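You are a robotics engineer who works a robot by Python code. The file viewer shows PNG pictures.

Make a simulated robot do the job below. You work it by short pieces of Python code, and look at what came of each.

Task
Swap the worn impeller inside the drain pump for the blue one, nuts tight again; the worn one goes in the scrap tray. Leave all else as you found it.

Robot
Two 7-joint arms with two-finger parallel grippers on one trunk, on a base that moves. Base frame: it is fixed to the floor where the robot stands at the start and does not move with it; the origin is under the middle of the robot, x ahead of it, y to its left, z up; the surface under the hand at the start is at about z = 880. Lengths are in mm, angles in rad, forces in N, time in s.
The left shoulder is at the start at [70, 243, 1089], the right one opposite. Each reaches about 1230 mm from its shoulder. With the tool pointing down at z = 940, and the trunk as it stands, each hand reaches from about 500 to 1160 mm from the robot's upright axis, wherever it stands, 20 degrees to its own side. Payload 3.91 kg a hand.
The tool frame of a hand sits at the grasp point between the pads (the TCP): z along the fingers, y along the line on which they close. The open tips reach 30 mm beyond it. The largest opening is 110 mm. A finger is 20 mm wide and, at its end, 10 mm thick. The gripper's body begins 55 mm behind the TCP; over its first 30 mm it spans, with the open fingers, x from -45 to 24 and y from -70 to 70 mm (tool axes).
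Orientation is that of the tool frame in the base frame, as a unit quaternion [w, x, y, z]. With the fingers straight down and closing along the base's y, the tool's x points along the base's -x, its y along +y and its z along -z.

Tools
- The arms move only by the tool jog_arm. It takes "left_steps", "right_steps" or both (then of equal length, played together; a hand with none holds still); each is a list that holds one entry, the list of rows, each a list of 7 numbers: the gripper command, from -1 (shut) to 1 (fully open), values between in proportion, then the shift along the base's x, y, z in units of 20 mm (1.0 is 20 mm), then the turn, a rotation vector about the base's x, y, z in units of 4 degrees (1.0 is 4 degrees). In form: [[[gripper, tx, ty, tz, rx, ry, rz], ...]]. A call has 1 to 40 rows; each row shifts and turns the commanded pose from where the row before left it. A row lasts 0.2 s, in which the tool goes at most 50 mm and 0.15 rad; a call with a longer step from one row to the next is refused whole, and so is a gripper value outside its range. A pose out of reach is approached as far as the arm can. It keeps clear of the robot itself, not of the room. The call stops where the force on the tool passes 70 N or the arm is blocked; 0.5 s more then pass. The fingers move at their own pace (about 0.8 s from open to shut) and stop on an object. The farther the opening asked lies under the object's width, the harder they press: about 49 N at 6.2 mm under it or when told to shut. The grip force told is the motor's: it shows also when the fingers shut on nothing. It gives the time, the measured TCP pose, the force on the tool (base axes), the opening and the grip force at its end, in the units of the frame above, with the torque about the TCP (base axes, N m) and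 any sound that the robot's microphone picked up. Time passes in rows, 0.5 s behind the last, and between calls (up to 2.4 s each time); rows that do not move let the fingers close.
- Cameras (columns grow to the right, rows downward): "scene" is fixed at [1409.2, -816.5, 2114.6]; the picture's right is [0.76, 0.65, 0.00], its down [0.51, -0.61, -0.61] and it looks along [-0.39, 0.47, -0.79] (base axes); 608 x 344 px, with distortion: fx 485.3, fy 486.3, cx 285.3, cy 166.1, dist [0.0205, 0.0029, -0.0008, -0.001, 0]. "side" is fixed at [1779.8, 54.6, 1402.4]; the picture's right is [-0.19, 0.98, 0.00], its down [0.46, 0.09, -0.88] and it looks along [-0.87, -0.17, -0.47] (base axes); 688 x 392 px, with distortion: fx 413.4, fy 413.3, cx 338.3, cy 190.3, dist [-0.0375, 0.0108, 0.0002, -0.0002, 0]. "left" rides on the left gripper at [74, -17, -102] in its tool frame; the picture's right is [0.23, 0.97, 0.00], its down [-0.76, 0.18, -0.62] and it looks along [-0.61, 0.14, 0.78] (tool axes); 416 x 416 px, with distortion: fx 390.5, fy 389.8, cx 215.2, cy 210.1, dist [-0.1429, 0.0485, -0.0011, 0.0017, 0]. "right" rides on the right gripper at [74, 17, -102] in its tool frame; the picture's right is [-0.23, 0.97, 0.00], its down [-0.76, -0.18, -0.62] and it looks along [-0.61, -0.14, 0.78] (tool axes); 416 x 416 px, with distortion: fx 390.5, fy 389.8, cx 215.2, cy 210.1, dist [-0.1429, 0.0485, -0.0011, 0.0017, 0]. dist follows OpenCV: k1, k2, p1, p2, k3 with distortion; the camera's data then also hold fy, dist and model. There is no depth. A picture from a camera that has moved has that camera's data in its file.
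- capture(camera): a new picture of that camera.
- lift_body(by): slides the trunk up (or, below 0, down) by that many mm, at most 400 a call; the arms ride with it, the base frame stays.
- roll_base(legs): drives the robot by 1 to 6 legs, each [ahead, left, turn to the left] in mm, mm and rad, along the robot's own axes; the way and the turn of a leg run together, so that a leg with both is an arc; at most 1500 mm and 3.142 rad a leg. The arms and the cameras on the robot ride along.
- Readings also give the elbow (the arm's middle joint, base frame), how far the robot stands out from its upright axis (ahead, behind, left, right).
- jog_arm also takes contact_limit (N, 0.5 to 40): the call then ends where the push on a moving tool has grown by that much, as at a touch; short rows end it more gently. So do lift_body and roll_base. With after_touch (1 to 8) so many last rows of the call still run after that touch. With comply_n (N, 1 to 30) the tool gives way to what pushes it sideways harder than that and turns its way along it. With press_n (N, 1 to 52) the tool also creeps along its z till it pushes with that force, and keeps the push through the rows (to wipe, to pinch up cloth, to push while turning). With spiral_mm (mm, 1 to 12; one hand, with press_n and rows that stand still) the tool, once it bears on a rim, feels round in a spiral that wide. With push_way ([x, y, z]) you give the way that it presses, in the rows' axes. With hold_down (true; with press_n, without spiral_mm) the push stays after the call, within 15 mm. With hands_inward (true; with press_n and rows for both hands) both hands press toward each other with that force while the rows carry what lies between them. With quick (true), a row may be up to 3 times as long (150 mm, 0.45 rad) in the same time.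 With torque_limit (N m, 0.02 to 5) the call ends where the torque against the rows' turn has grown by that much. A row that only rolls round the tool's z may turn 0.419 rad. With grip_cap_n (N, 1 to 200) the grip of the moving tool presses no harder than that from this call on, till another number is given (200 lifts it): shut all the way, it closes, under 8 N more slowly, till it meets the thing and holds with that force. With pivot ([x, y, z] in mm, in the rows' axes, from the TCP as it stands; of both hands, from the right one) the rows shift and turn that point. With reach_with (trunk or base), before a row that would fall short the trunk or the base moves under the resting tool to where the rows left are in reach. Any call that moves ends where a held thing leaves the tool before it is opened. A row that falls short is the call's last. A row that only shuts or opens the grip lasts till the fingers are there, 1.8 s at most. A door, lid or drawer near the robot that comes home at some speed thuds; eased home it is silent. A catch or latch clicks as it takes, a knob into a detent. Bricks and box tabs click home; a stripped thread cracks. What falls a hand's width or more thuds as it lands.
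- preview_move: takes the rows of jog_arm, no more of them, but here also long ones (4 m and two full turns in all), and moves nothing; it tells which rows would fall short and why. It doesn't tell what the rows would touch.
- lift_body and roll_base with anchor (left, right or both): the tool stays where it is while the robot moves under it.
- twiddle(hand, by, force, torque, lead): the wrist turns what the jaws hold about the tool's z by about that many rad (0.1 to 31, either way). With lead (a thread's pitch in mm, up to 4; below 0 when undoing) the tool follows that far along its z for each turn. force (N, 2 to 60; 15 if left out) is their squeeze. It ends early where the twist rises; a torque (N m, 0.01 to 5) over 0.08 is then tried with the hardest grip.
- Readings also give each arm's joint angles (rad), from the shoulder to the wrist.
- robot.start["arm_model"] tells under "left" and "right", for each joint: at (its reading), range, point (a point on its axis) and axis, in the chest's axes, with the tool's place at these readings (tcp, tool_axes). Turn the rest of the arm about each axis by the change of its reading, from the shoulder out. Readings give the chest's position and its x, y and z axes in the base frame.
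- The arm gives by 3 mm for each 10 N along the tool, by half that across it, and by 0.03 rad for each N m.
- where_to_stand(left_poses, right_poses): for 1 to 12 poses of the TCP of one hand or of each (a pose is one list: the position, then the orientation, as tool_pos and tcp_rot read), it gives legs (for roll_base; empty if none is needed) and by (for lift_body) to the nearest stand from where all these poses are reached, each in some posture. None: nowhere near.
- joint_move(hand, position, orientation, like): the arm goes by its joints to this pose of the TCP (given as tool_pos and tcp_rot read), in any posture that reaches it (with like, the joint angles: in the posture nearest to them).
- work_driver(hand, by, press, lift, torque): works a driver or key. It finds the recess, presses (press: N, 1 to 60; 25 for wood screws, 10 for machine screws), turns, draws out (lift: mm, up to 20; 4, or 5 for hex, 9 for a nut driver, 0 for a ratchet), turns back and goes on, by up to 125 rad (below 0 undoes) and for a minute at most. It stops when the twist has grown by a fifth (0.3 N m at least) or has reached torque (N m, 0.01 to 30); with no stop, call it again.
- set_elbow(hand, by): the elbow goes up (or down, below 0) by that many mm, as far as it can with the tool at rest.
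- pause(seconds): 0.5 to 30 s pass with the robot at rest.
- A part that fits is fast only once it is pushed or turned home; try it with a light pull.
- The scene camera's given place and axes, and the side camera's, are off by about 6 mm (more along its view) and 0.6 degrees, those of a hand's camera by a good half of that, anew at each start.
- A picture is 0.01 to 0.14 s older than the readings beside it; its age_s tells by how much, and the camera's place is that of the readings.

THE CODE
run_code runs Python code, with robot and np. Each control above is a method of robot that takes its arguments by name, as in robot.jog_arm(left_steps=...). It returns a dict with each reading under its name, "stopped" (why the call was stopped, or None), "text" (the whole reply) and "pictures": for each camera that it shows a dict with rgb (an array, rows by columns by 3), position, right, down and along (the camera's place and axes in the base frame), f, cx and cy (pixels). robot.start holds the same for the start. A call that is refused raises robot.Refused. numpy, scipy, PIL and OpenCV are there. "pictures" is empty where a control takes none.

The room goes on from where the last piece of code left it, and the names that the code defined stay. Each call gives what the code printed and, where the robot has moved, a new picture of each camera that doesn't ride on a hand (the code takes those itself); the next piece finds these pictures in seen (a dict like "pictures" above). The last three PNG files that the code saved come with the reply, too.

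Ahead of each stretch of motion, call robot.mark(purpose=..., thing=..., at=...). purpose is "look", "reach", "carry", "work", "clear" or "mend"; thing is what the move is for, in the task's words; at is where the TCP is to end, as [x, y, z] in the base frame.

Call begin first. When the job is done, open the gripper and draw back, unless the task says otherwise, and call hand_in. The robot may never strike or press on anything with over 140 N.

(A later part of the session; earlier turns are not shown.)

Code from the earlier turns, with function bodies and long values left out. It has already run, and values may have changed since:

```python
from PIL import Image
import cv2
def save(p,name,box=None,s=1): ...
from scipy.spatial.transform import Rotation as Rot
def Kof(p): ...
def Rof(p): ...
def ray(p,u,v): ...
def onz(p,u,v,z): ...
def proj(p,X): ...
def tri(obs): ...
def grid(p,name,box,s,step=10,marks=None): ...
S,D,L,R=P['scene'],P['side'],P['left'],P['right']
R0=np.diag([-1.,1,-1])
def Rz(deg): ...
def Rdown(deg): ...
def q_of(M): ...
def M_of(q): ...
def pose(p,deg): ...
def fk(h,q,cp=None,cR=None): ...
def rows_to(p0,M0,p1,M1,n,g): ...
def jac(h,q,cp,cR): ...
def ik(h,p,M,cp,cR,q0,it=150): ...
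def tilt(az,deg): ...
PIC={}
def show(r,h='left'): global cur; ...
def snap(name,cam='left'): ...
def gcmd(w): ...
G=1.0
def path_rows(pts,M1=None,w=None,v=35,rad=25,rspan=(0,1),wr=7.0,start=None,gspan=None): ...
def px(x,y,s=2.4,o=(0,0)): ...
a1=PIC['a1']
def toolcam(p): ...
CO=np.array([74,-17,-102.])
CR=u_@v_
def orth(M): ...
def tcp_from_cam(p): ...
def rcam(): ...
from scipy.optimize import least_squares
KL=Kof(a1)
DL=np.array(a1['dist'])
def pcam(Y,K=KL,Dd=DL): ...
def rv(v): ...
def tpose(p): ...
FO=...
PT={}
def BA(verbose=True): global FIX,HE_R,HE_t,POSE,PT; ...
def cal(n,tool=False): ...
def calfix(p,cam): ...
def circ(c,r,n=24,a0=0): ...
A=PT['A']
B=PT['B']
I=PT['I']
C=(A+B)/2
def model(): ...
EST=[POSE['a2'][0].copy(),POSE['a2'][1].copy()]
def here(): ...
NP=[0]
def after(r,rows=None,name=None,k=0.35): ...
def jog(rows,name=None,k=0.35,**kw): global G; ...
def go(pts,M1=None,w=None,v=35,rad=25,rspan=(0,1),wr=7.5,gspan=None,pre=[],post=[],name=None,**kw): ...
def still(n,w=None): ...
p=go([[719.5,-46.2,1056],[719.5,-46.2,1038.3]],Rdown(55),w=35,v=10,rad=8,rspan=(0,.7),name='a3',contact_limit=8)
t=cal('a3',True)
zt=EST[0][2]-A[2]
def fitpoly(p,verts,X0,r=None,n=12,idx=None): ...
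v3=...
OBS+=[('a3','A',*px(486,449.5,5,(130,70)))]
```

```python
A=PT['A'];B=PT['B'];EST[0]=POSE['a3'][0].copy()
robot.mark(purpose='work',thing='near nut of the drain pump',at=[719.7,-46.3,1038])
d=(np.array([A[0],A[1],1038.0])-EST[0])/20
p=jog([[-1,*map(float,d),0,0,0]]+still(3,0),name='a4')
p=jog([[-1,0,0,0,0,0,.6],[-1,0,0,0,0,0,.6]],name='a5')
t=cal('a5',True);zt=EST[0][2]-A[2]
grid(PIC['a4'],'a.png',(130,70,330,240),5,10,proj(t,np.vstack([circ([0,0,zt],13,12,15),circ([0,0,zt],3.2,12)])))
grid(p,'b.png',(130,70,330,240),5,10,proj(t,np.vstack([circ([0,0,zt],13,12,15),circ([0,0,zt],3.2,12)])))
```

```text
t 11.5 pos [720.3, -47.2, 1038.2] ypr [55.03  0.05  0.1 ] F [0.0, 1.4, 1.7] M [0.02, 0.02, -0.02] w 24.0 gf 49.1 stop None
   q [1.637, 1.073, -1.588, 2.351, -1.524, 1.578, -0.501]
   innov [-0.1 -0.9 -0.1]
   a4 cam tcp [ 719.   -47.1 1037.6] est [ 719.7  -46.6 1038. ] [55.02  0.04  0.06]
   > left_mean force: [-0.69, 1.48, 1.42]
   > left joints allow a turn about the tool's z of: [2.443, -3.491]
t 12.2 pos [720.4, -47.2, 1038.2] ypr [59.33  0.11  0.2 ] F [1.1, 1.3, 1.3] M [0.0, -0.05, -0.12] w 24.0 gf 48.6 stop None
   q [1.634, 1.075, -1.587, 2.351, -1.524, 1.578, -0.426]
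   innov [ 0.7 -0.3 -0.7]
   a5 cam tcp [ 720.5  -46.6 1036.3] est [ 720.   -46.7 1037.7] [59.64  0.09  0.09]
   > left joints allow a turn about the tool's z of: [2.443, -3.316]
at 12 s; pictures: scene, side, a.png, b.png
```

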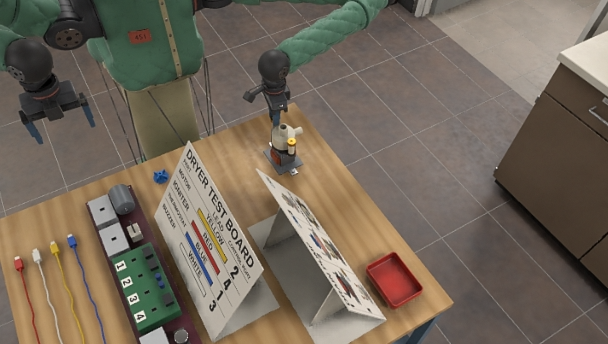

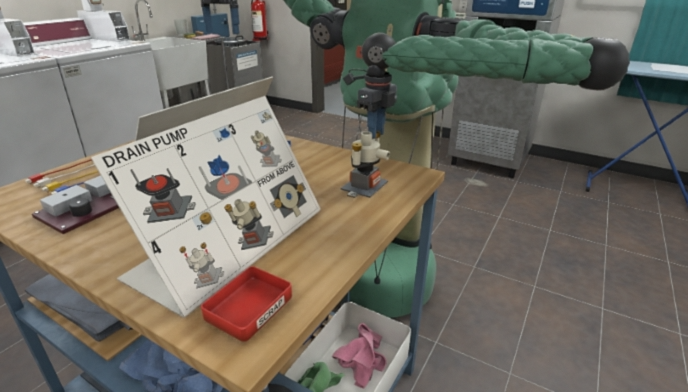

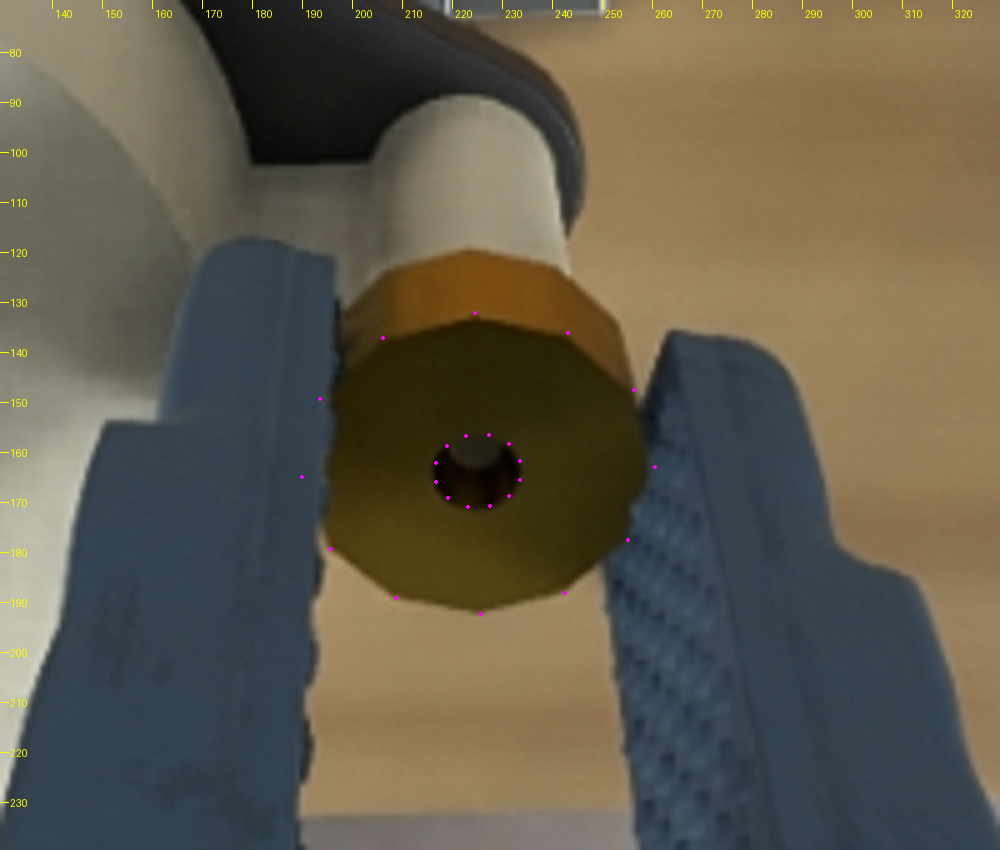

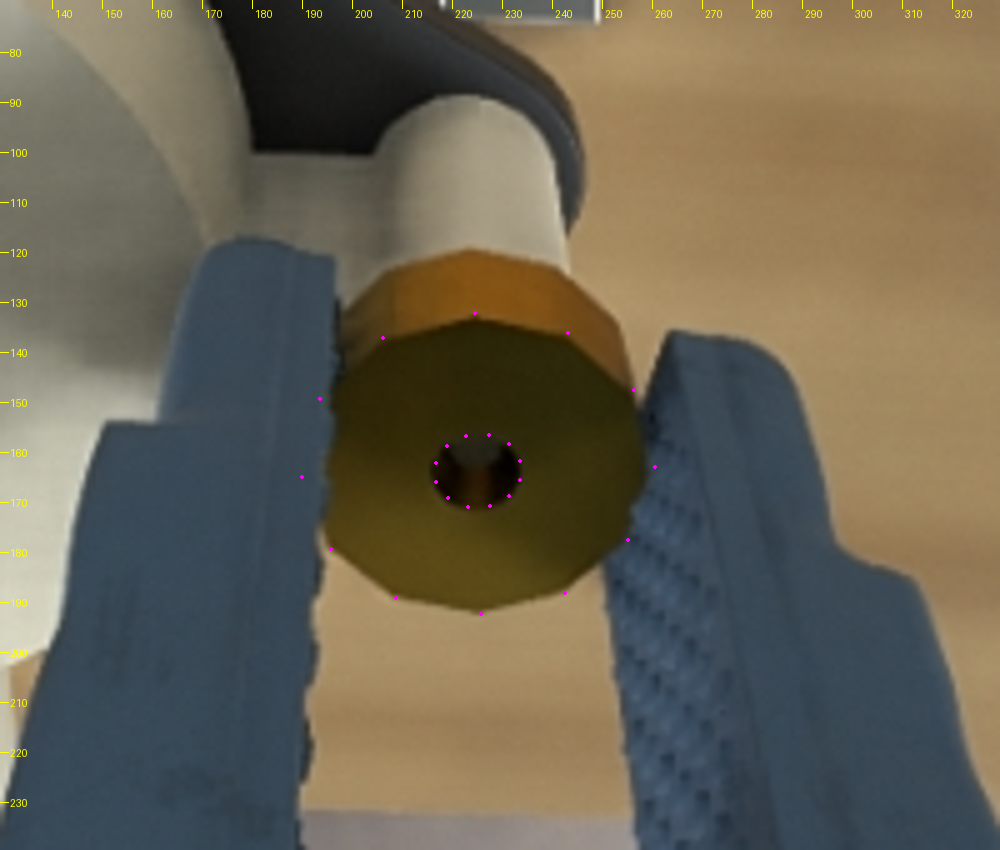

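```python
r=robot.twiddle(hand='left',by=-6.28,force=20,torque=0.4,lead=-1.0)
p=after(r,name='a6');G=gcmd(r['left_gripper_width'])
t=cal('a5',True)
grid(p,'b.png',(130,70,330,240),5,10,proj(t,np.vstack([circ([0,0,zt],13,12,15),circ([0,0,zt],3.2,12)])))
```

```text
t 31.4 pos [719.4, -47.2, 1041.4] ypr [59.59 -0.04  0.16] F [0.5, 0.5, -0.1] M [0.0, 0.03, 0.04] w 38.7 gf 0.2 stop None
   q [1.314, 1.045, -1.218, 2.353, -1.576, 1.756, -0.415]
   a6 cam tcp [ 718.9  -45.9 1040.6] est [ 719.2  -46.5 1041. ] [59.6  -0.04  0.22]
   > left_mean force: [0.36, 0.27, -3.03]
   > fingers rolled: -6.283
   > strokes: 4
at 31 s; pictures: scene, side, b.png
```

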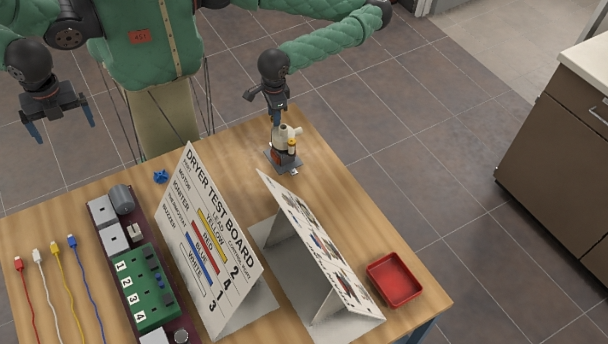

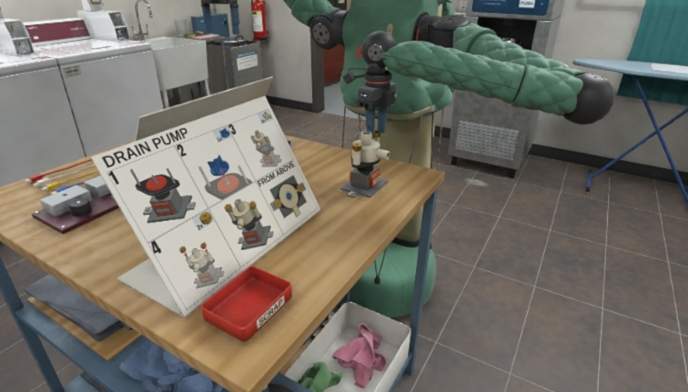

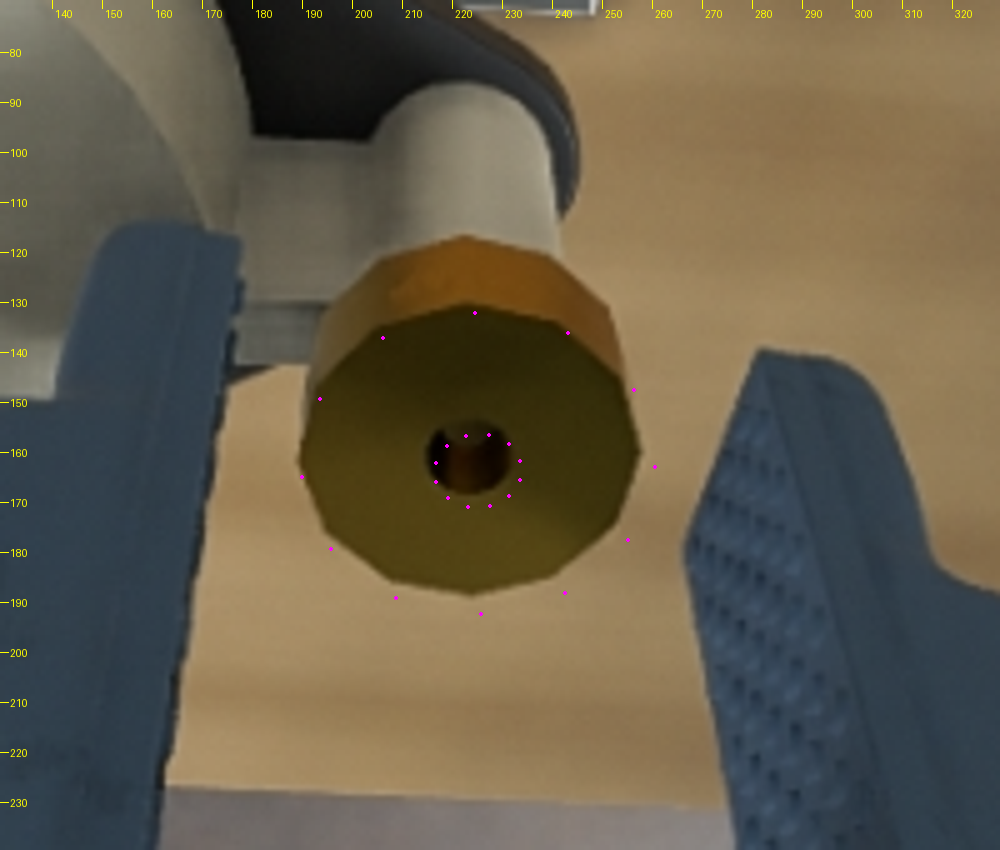

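```python
def crop(p,c,hw=16,s=14,gain=3):
    M=np.array([[1/s,0,c[0]-hw],[0,1/s,c[1]-hw]])
    im=cv2.warpAffine(np.asarray(p['rgb']).astype(np.float32),M,(2*hw*s,2*hw*s),flags=cv2.INTER_CUBIC|cv2.WARP_INVERSE_MAP)
    return np.clip(im*gain,0,255).astype(np.uint8)
Image.fromarray(np.hstack([crop(PIC['a5'],(225,163.8)),crop(PIC['a6'],(223.3,161))])).save('a.png')
def shift(p,q,box):
    a=cv2.cvtColor(np.asarray(p['rgb']).astype(np.uint8),cv2.COLOR_RGB2GRAY).astype(np.float32);b=cv2.cvtColor(np.asarray(q['rgb']).astype(np.uint8),cv2.COLOR_RGB2GRAY).astype(np.float32)
    T=a[box[1]:box[3],box[0]:box[2]];m=cv2.matchTemplate(b,T,cv2.TM_CCOEFF_NORMED);_,_,_,l=cv2.minMaxLoc(m)
    W=np.array([[1,0,l[0]],[0,1,l[1]]],np.float32);cc,W=cv2.findTransformECC(T,b,W,cv2.MOTION_TRANSLATION,(3,100,1e-6),None,1)
    return W[:,2]-box[:2],round(cc,3)
for n,b in dict(tab=(212,30,260,75),boss=(195,75,250,110),inlet=(25,140,85,200),hole=(210,150,240,178),corner=(360,215,400,250)).items():
    try: print(n,shift(PIC['a5'],PIC['a6'],b))
    except Exception as e: print(n,'x')
save(PIC['a6'],'b.png',None,2)
```

```text
tab (array([-0.298, -1.812]), 0.872)
boss (array([-0.933, -2.484]), 0.995)
inlet (array([ 2.344, -5.775]), 0.992)
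hole (array([-1.637, -3.418]), 0.948)
corner (array([-268.448,   -9.12 ]), 0.924)
at 31 s; pictures: a.png, b.png
```

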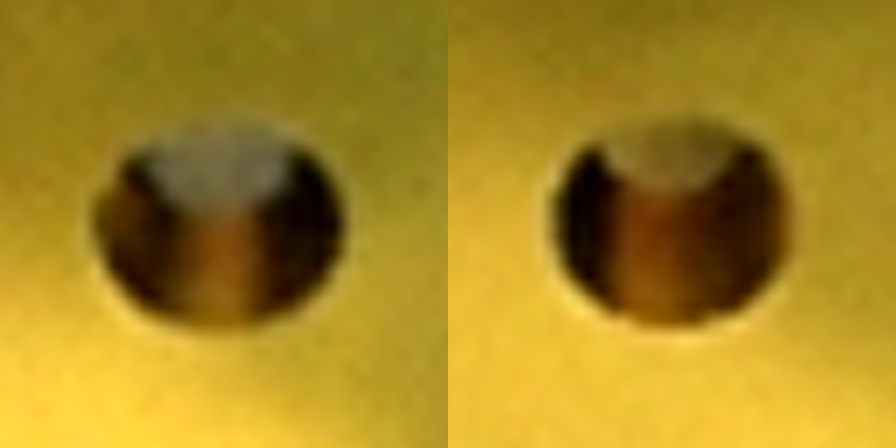

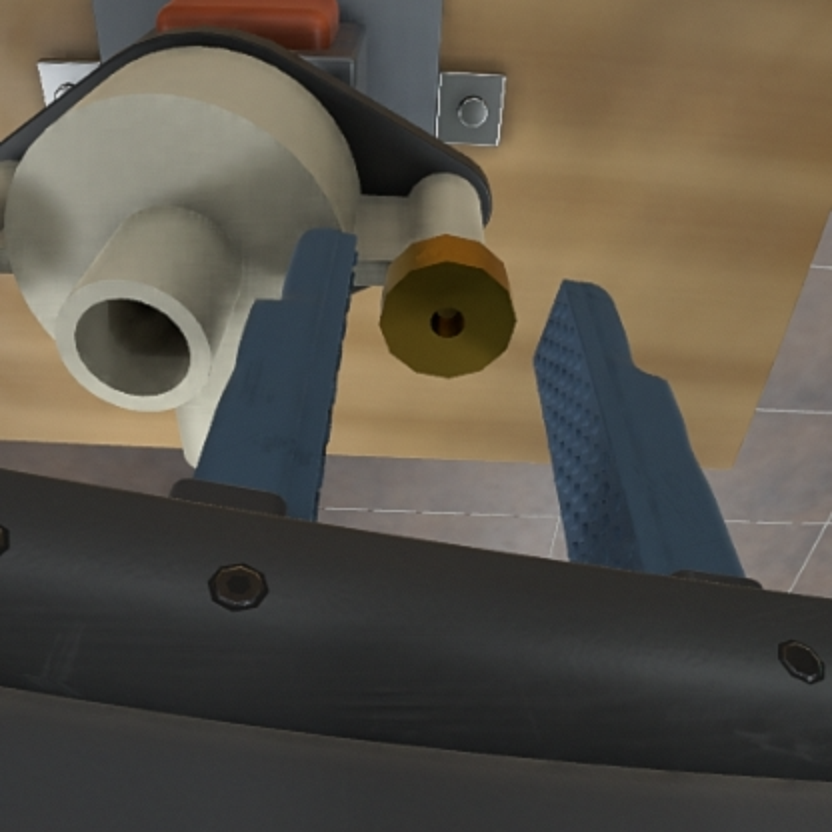

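```python
r=robot.twiddle(hand='left',by=-31,force=20,lead=-1.0)
p=after(r,name='a7');G=gcmd(r['left_gripper_width']);print(r['left_elbow'])
grid(p,'b.png',(130,70,330,240),5,10,proj(t,np.vstack([circ([0,0,zt],13,12,15),circ([0,0,zt],3.2,12)])))
grid(robot.capture(camera='side')['pictures']['side'],'c.png',(340,105,400,175),14,10)
```

```text
t 84.7 pos [720.2, -47.6, 1048.2] ypr [-129.69    0.65    0.58] F [-0.2, 0.0, 0.4] M [-0.01, 0.01, 0.02] w 24.6 gf 17.8 stop it has come off its thread and is still held
   q [1.157, 0.998, -1.018, 2.346, -1.587, 1.874, 2.564]
   a7 cam tcp [ 719.1  -47.1 1048.4] est [ 719.6  -47.3 1048.3] [-129.73    0.59    0.63]
   > fingers rolled: -21.817
   > strokes: 8
   > stopped: it has come off its thread and is still held
[731.7, 432.3, 1098.3]
at 85 s; pictures: scene, side, b.png, c.png
```

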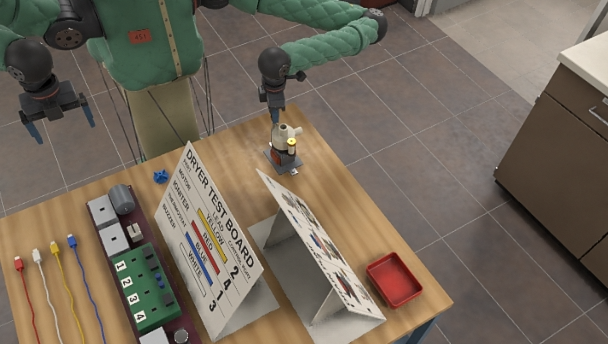

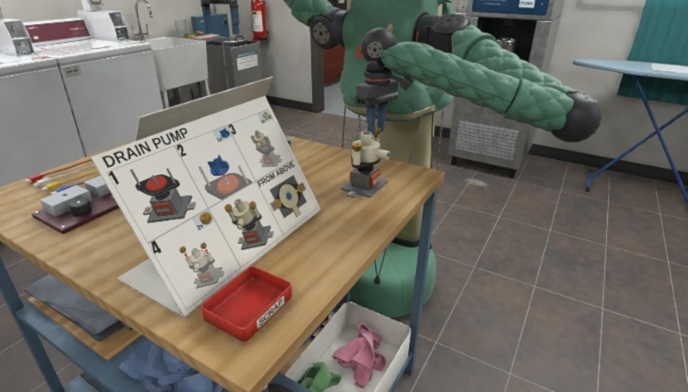

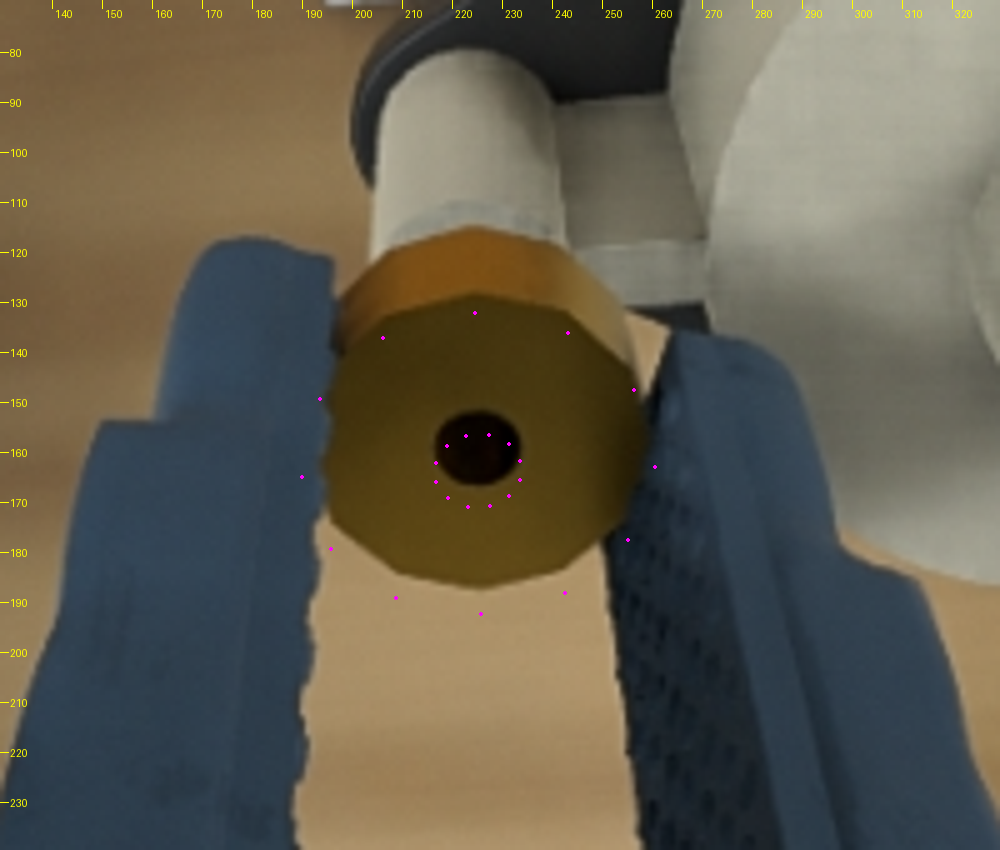

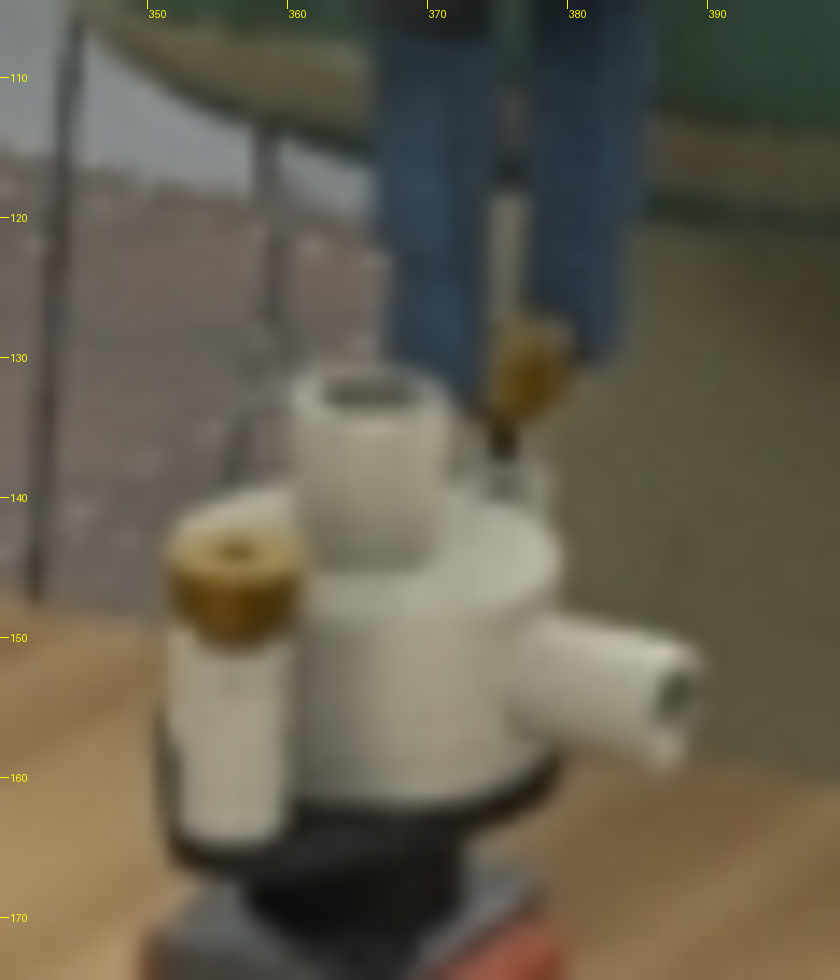

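```python
C=(A+B)/2;U=(B-A)*[1,1,0];U/=np.linalg.norm(U);V=np.array([-U[1],U[0],0])
def uv(u,v,z): 
    p=C+u*U+v*V;p[2]=z;return p
def L_(p): return [float(round(x,1)) for x in p]
SA=uv(150,103,935);print(SA)
G=-1.0
robot.mark(purpose='carry',thing='near nut of the drain pump',at=L_(uv(150,103,918)))
e=EST[0]
p=go([e+[0,0,20]],v=8,name='a8')
save(p,'a.png',None,2.4)
```

```text
[945.857 -21.84  935.   ]
t 86.0 pos [719.9, -46.6, 1068.4] ypr [-129.69    0.65    0.58] F [0.4, 0.6, -0.6] M [0.01, 0.0, 0.0] w 24.0 gf 47.1 stop None
   q [1.299, 1.026, -1.136, 2.34, -1.527, 1.819, 2.569]
   innov [0.7 1.3 0.2]
   a8 cam tcp [ 720.8  -45.5 1068.6] est [ 719.9  -46.9 1068.4] [-129.73    0.61    0.6 ]
   > left joints allow a turn about the tool's z of: [5.411, -0.349]
at 86 s; pictures: scene, side, a.png
```

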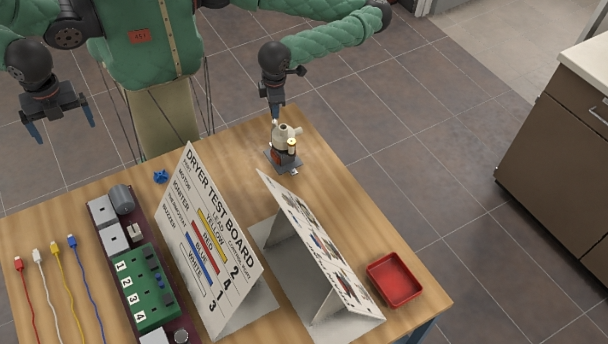

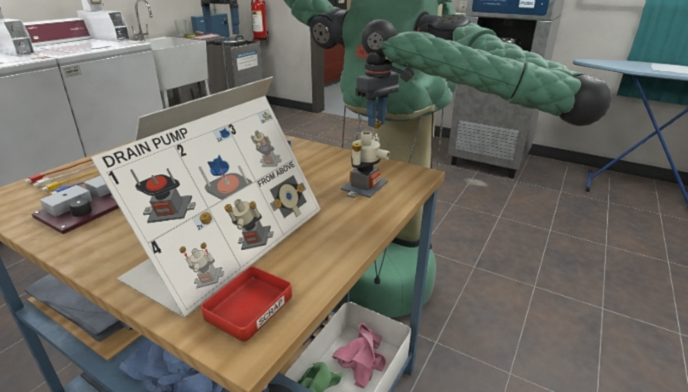

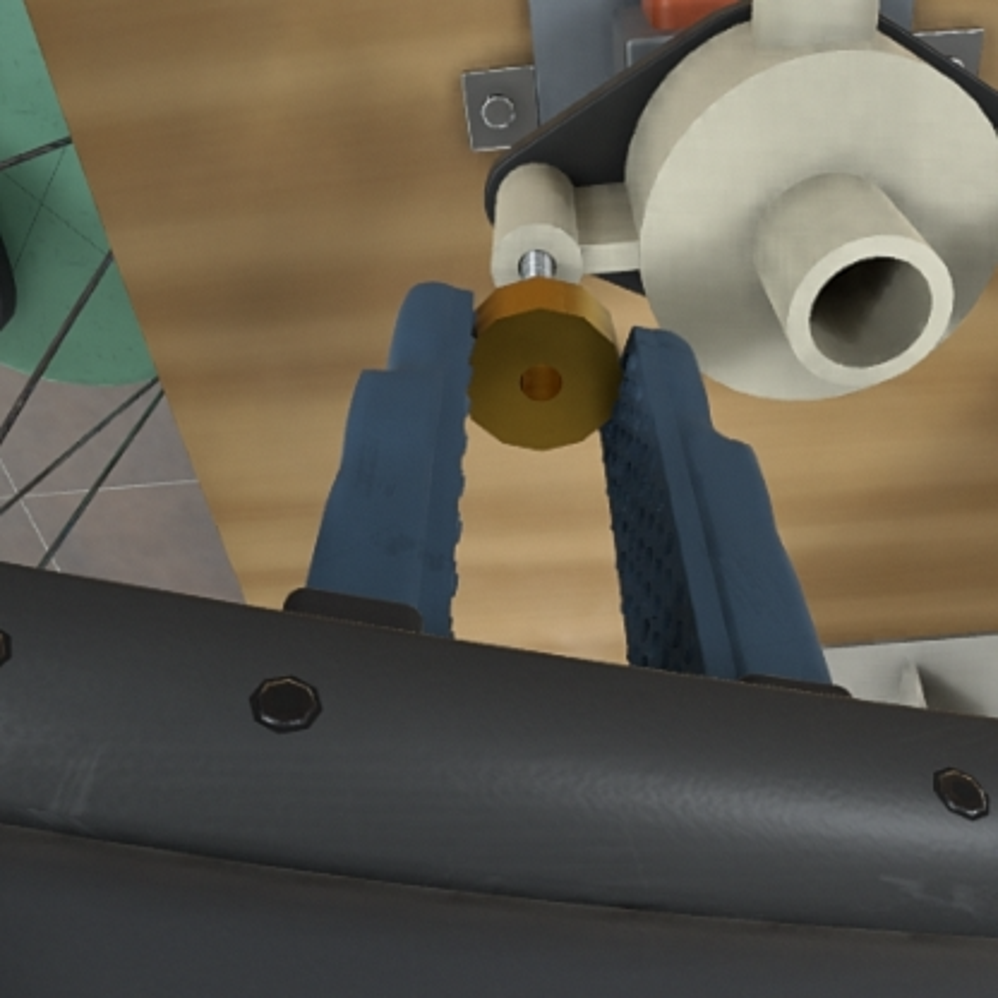

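```python
OBS+=[('a8','t1',*px(497.5,111)),('a8','I',*px(870,313))]
p=go([uv(-20,65,1072),uv(150,103,1010),uv(150,103,930)],Rdown(130),rad=60,v=35,wr=8.3,rspan=(0,.92),name='a9')
p=go([uv(150,103,912)],v=2.5,contact_limit=4,name='a10')
save(p,'a.png',None,2.4)
```

```text
t 89.7 pos [946.2, -22.3, 929.9] ypr [130.2   0.   -0. ] F [0.4, 0.7, -0.4] M [-0.01, 0.0, 0.03] w 24.0 gf 47.2 stop None
   q [1.182, 1.012, -1.227, 1.864, -1.77, 1.63, 0.344]
   innov [0.8 0.5 0.4]
   a9 cam tcp [947.2 -20.5 930.9] est [946.1 -21.7 930.1] [130.04  -0.02  -0.01]
   > left joints allow a turn about the tool's z of: [3.316, -2.618]
t 92.1 pos [945.9, -21.0, 916.6] ypr [130.2   0.   -0. ] F [-0.5, 0.8, -0.6] M [0.03, -0.02, -0.02] w 24.0 gf 47.3 stop stopped in row 9 (left hand): the force on the tool changed by as much as was asked; the commanded pose now lies on the row's line, as far along as the tool got
   q [1.166, 1.011, -1.232, 1.862, -1.782, 1.616, 0.344]
   a10 cam tcp [945.3 -20.5 918.3] est [945.6 -20.8 917.4] [130.18  -0.02  -0.  ]
   > left joints allow a turn about the tool's z of: [3.316, -2.618]
   > stopped in row 9 (left hand): the force on the tool changed by as much as was asked; the commanded pose now lies on the row's line, as far along as the tool got
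at 92 s; pictures: scene, side, a.png
```

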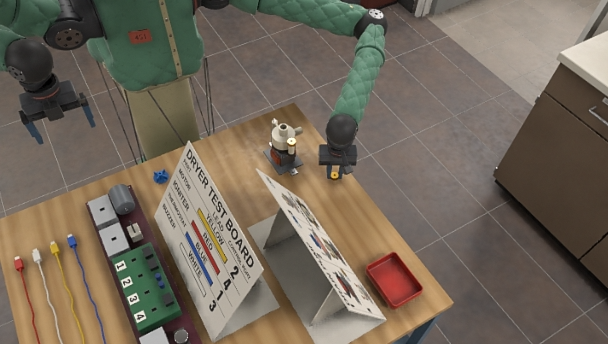

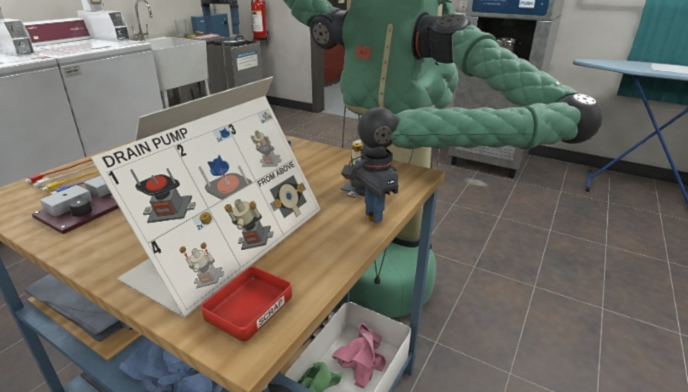

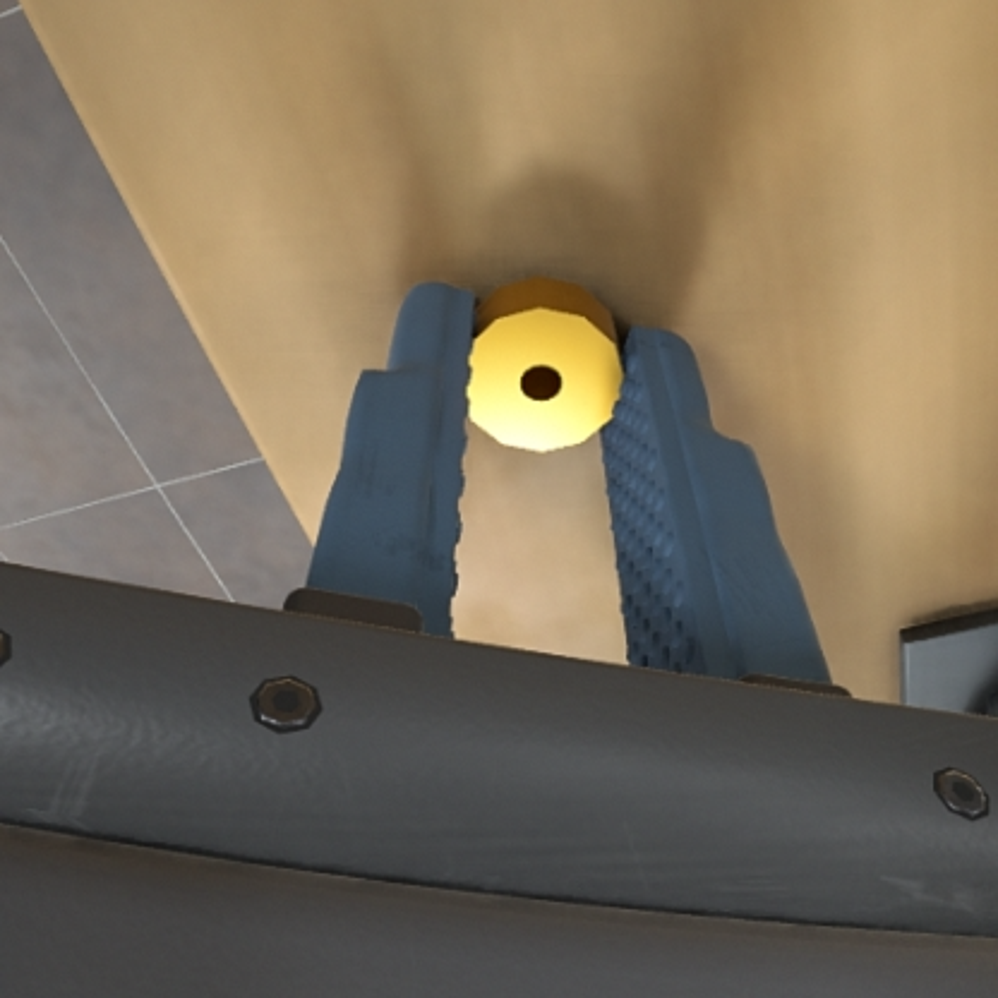

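```python
NA=(np.array([945.8,-21.4,917.3]),130.1)
robot.mark(purpose='clear',thing='near nut of the drain pump',at=L_(EST[0]+[0,0,30]))
p=go([EST[0]+[0,0,30]],w=35,pre=still(2,35),v=14,name='b0')
save(p,'b.png',(100,40,340,240),3)
robot.mark(purpose='reach',thing='far nut of the drain pump',at=L_([B[0],B[1],1038]))
p=go([uv(145,98,1085),[B[0],B[1],1075]],Rdown(70),rad=70,v=38,wr=8.3,name='b1')
grid(p,'a.png',(130,40,416,240),4,10,proj(cal('b1'),np.vstack([circ(B,13,12),circ(B,3.2,12)])))
```

```text
t 93.7 pos [946.1, -21.5, 947.2] ypr [130.2   0.   -0. ] F [-0.3, 0.5, 0.0] M [-0.02, 0.03, 0.01] w 35.0 gf 0.1 stop None
   q [1.194, 1.011, -1.213, 1.869, -1.756, 1.655, 0.347]
   innov [ 0.6 -0.7 -0.2]
   b0 cam tcp [946.3 -21.5 947.3] est [945.8 -21.  947.4] [130.15  -0.03  -0.01]
   > left joints allow a turn about the tool's z of: [3.316, -2.618]
t 96.2 pos [820.3, -84.1, 1075.7] ypr [70.05  0.   -0.  ] F [0.6, 0.6, 0.6] M [-0.02, 0.01, 0.02] w 35.0 gf 0.0 stop None
   q [1.344, 0.948, -1.168, 2.114, -1.58, 1.82, -0.379]
   innov [1.  0.2 0.6]
   b1 cam tcp [ 818.7  -83.  1075.4] est [ 818.8  -83.6 1075.2] [70.03  0.01  0.01]
   > left joints allow a turn about the tool's z of: [2.618, -3.316]
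at 96 s; pictures: scene, side, b.png, a.png
```

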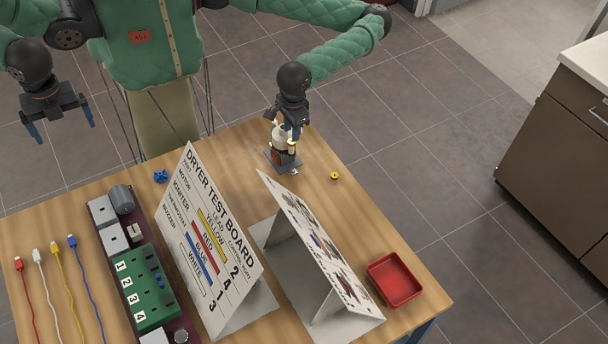

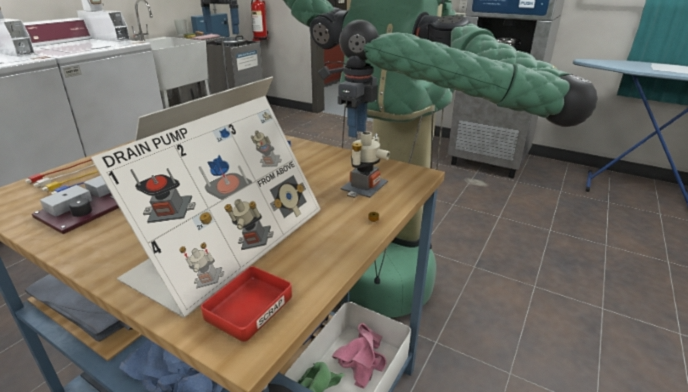

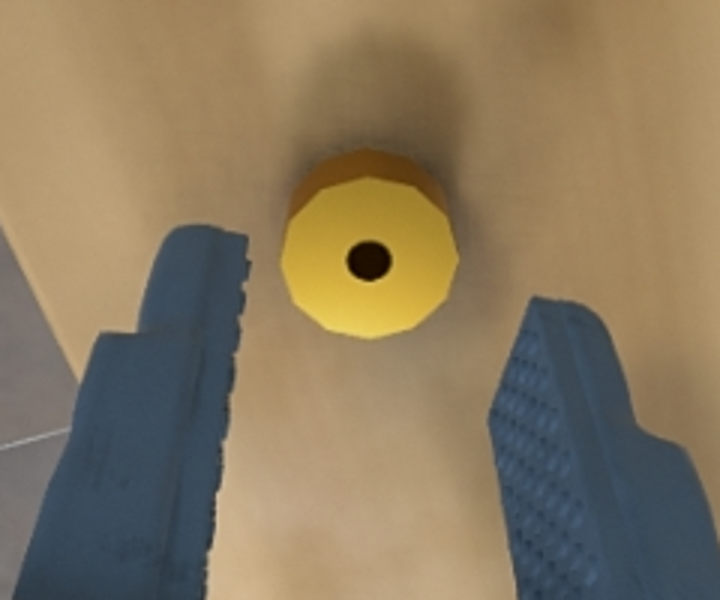

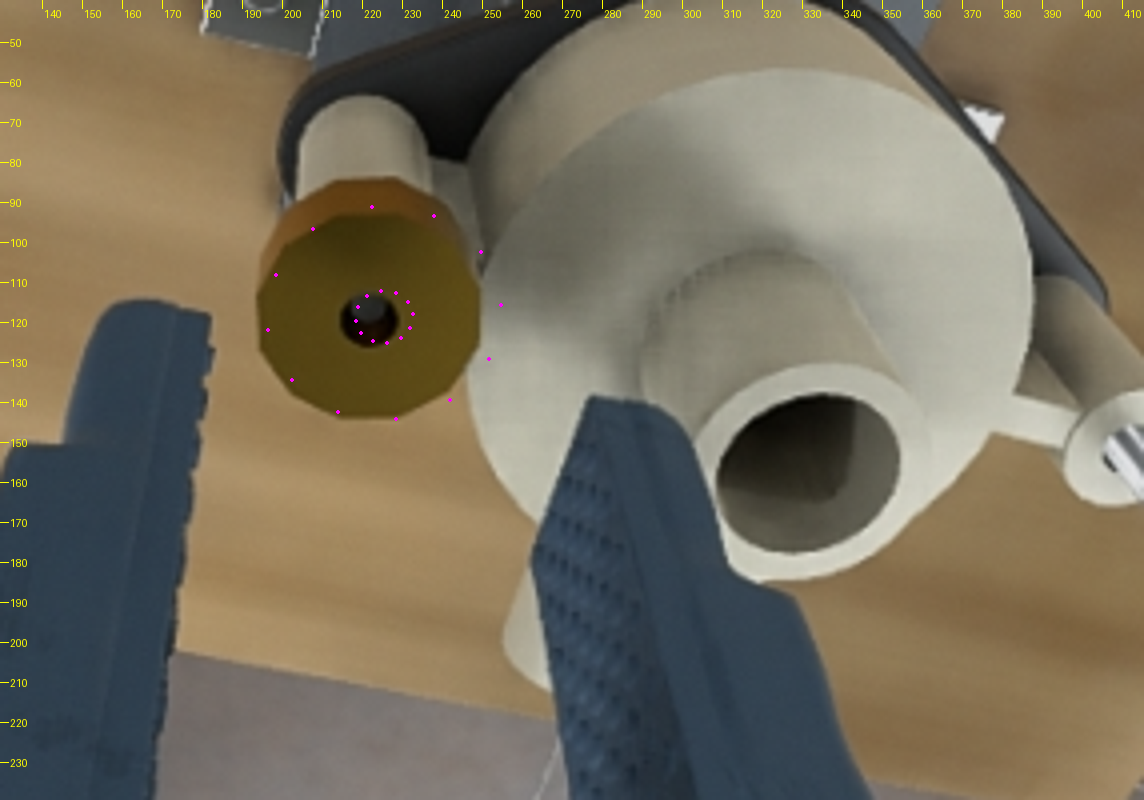

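```python
OBS+=[('b1','B',*px(369.5,320,4,(130,40))),('b1','I',*px(809,474,4,(130,40))),('a4','A',225,163.9)]
BA();A=PT['A'];B=PT['B'];I=PT['I'];print(POSE['b1'][0],np.linalg.norm(A-B),(A+B)/2)
EST[0]=POSE['b1'][0].copy()
p=go([[B[0],B[1],1055],[B[0],B[1],1037.0]],Rdown(55),v=10,rad=8,rspan=(0,.7),name='b2',contact_limit=8)
t=cal('b2',True);zt=EST[0][2]-B[2]
grid(p,'a.png',(130,70,330,240),5,10,proj(t,np.vstack([circ([0,0,zt],13,12,15),circ([0,0,zt],3.2,12)])))
```

```text
he [-0.545 -4.177 -0.721 -0.198 -0.102  0.04 ] [0.56  0.348 0.754 0.096 0.152 0.106] fg [-0.472  0.702  0.042] cost 10.984855311485887
A [ 719.9  -46.  1017. ] [0.3 0.5 1. ]
B [ 819.2  -83.3 1017.2] [0.5 0.5 1.1]
I [ 772.3  -65.6 1030.6] [0.4 0.4 0.8]
c [636.5 153.9 878.2] [0.9 1.  2. ]
k1 [ 874.6 -295.  1144. ] [1.3 1.  1.5]
k2 [ 928.4 -153.7  884.3] [1.5 1.2 2. ]
t1 [709.5 -42.  885.7] [0.4 0.5 1.7]
[] [-0.3  0.2  0.2 -1.   0.9 -0.  -0.8 -0.2 -0.4  0.4  0.2 -0.  -0.5  0.3]
[ 818.737  -83.788 1075.561] 106.10858938599624 [ 769.567  -64.629 1017.091]
t 98.1 pos [820.6, -85.2, 1036.9] ypr [54.92  0.05  0.1 ] F [0.6, 1.1, -0.8] M [0.0, 0.01, 0.01] w 35.0 gf 0.0 stop None
   q [1.295, 0.955, -1.192, 2.119, -1.635, 1.778, -0.653]
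   innov [ 1.3 -1.6 -0.4]
   b2 cam tcp [ 820.6  -84.5 1036.3] est [ 819.7  -83.8 1036.9] [54.98  0.01  0.03]
   > left joints allow a turn about the tool's z of: [2.269, -3.665]
at 98 s; pictures: scene, side, a.png
```

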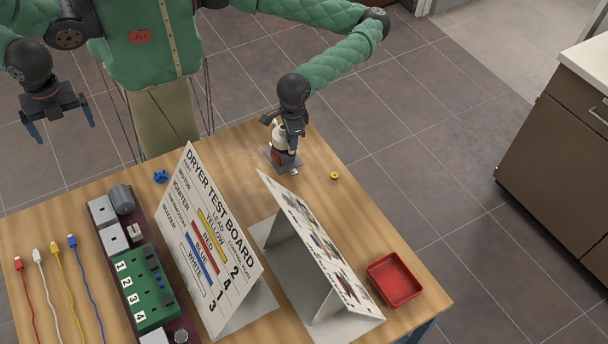

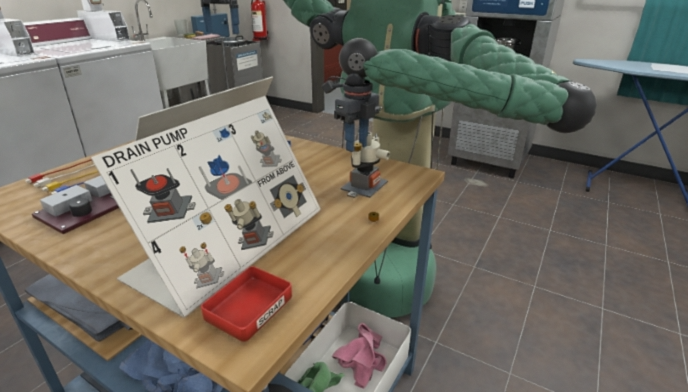

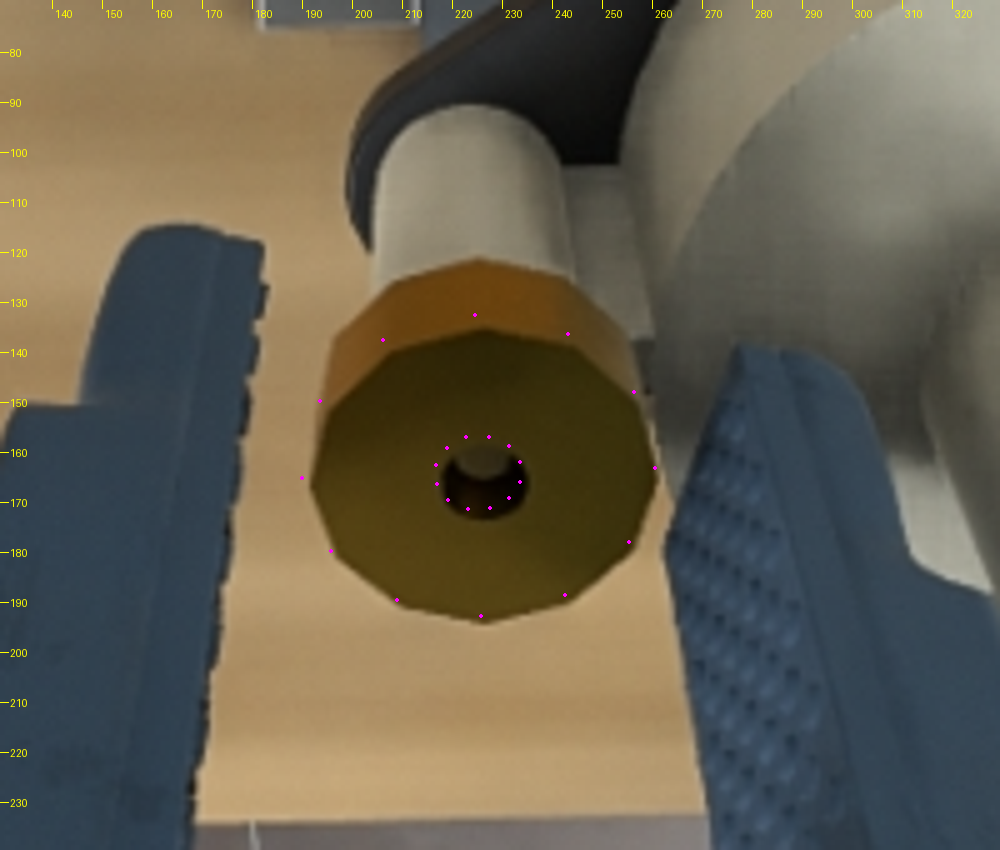

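```python
h=px(484,481,5,(130,70));OBS+=[('b2','B',*h)]
o=onz(t,*h,zt);print(o);d=EST[1]@np.array([o[0],o[1],0])/20
robot.mark(purpose='work',thing='far nut of the drain pump',at=L_([B[0],B[1],1045]))
p=jog([[-1,*map(float,d),0,0,0]]+still(2,0)+[[-1,0,0,0,0,0,.5]],name='b3')
r=robot.twiddle(hand='left',by=-31,force=20,torque=0.4,lead=-1.0)
p=after(r,name='b4');print(r['left_elbow'])
grid(p,'b.png',(130,70,330,240),5,10,proj(t,np.vstack([circ([0,0,zt],13,12,15),circ([0,0,zt],3.2,12)])))
```

```text
[-0.599  0.617 19.667]
t 99.7 pos [817.9, -82.5, 1036.7] ypr [56.72  0.   -0.  ] F [-1.6, -0.8, -0.4] M [-0.02, -0.03, -0.11] w 24.1 gf 48.7 stop None
   q [1.295, 0.956, -1.19, 2.119, -1.634, 1.778, -0.623]
   innov [-0.6 -0.2 -0.7]
   b3 cam tcp [ 820.   -83.9 1035.7] est [ 819.3  -83.1 1036.6] [56.87  0.02  0.02]
   > left joints allow a turn about the tool's z of: [2.269, -3.665]
t 158.2 pos [819.9, -83.5, 1041.4] ypr [-113.     -0.38   -0.57] F [-0.4, -0.4, 0.7] M [0.01, -0.01, 0.01] w 38.8 gf 0.1 stop None
   q [1.121, 0.902, -0.965, 2.122, -1.698, 1.902, 2.684]
   b4 cam tcp [ 819.1  -83.4 1042.4] est [ 819.5  -83.5 1041.9] [-113.02   -0.32   -0.58]
   > left_mean force: [-0.57, -0.59, -2.24]
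   > fingers rolled: -22.166
   > strokes: 8
[748.1, 391.6, 1072.6]
at 158 s; pictures: scene, side, b.png
```

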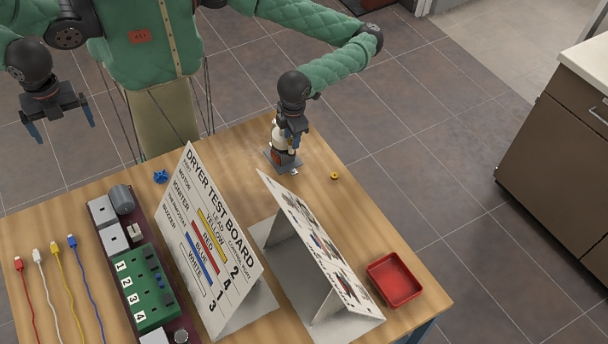

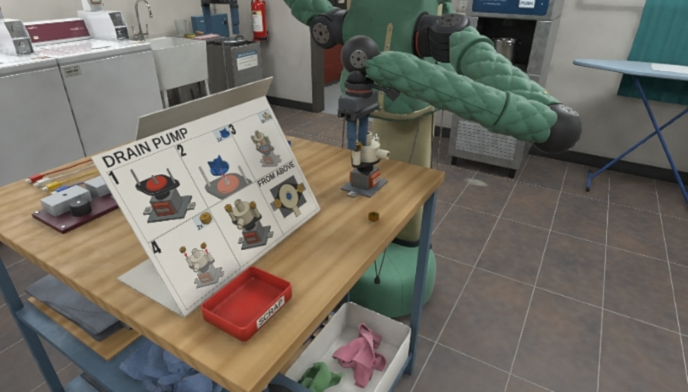

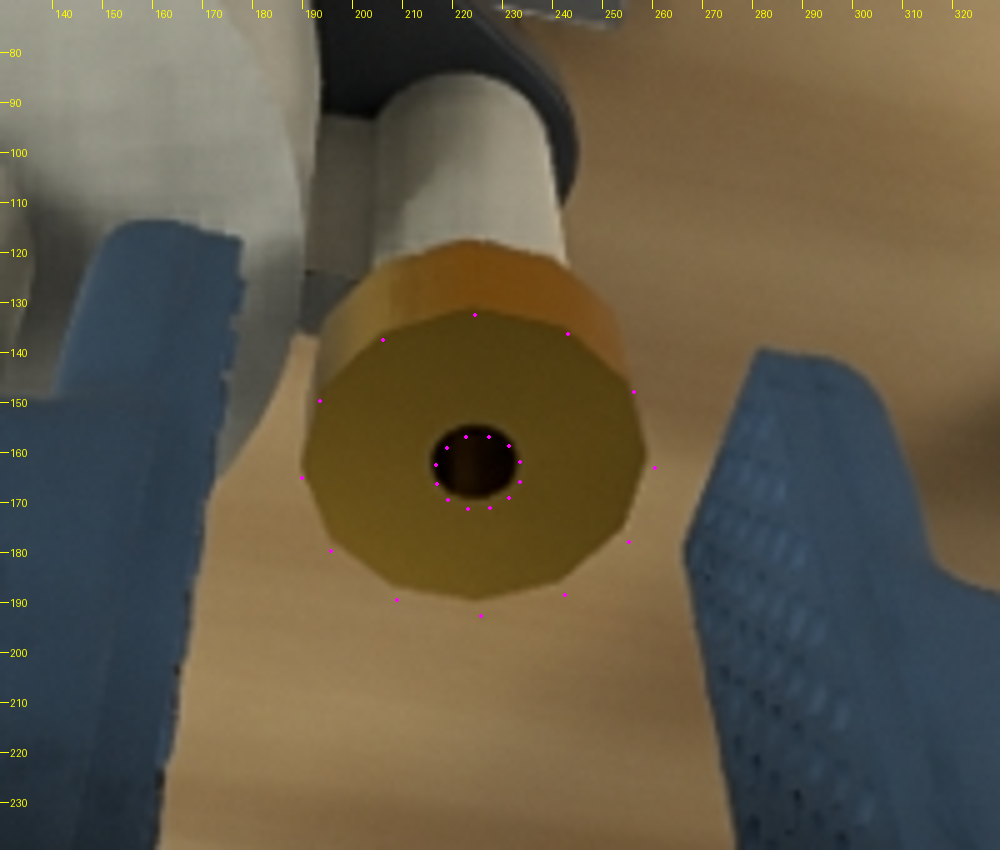

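```python
r=robot.twiddle(hand='left',by=-16,force=20,lead=-1.0)
p=after(r,name='b5');print(r['left_elbow'])
grid(p,'b.png',(130,70,330,240),5,10,proj(t,np.vstack([circ([0,0,zt],13,12,15),circ([0,0,zt],3.2,12)])))
```

```text
t 170.2 pos [819.2, -84.8, 1046.6] ypr [-113.     -0.54   -0.61] F [-0.3, 0.5, 0.0] M [-0.03, 0.01, -0.02] w 24.4 gf 18.2 stop it has come off its thread and is still held
   q [1.194, 0.927, -1.049, 2.124, -1.669, 1.855, 2.695]
   b5 cam tcp [ 818.8  -83.5 1046.4] est [ 819.   -84.1 1046.5] [-113.     -0.54   -0.57]
   > fingers rolled: -3.142
   > strokes: 2
   > stopped: it has come off its thread and is still held
[753.0, 394.3, 1098.0]
at 170 s; pictures: scene, side, b.png
```

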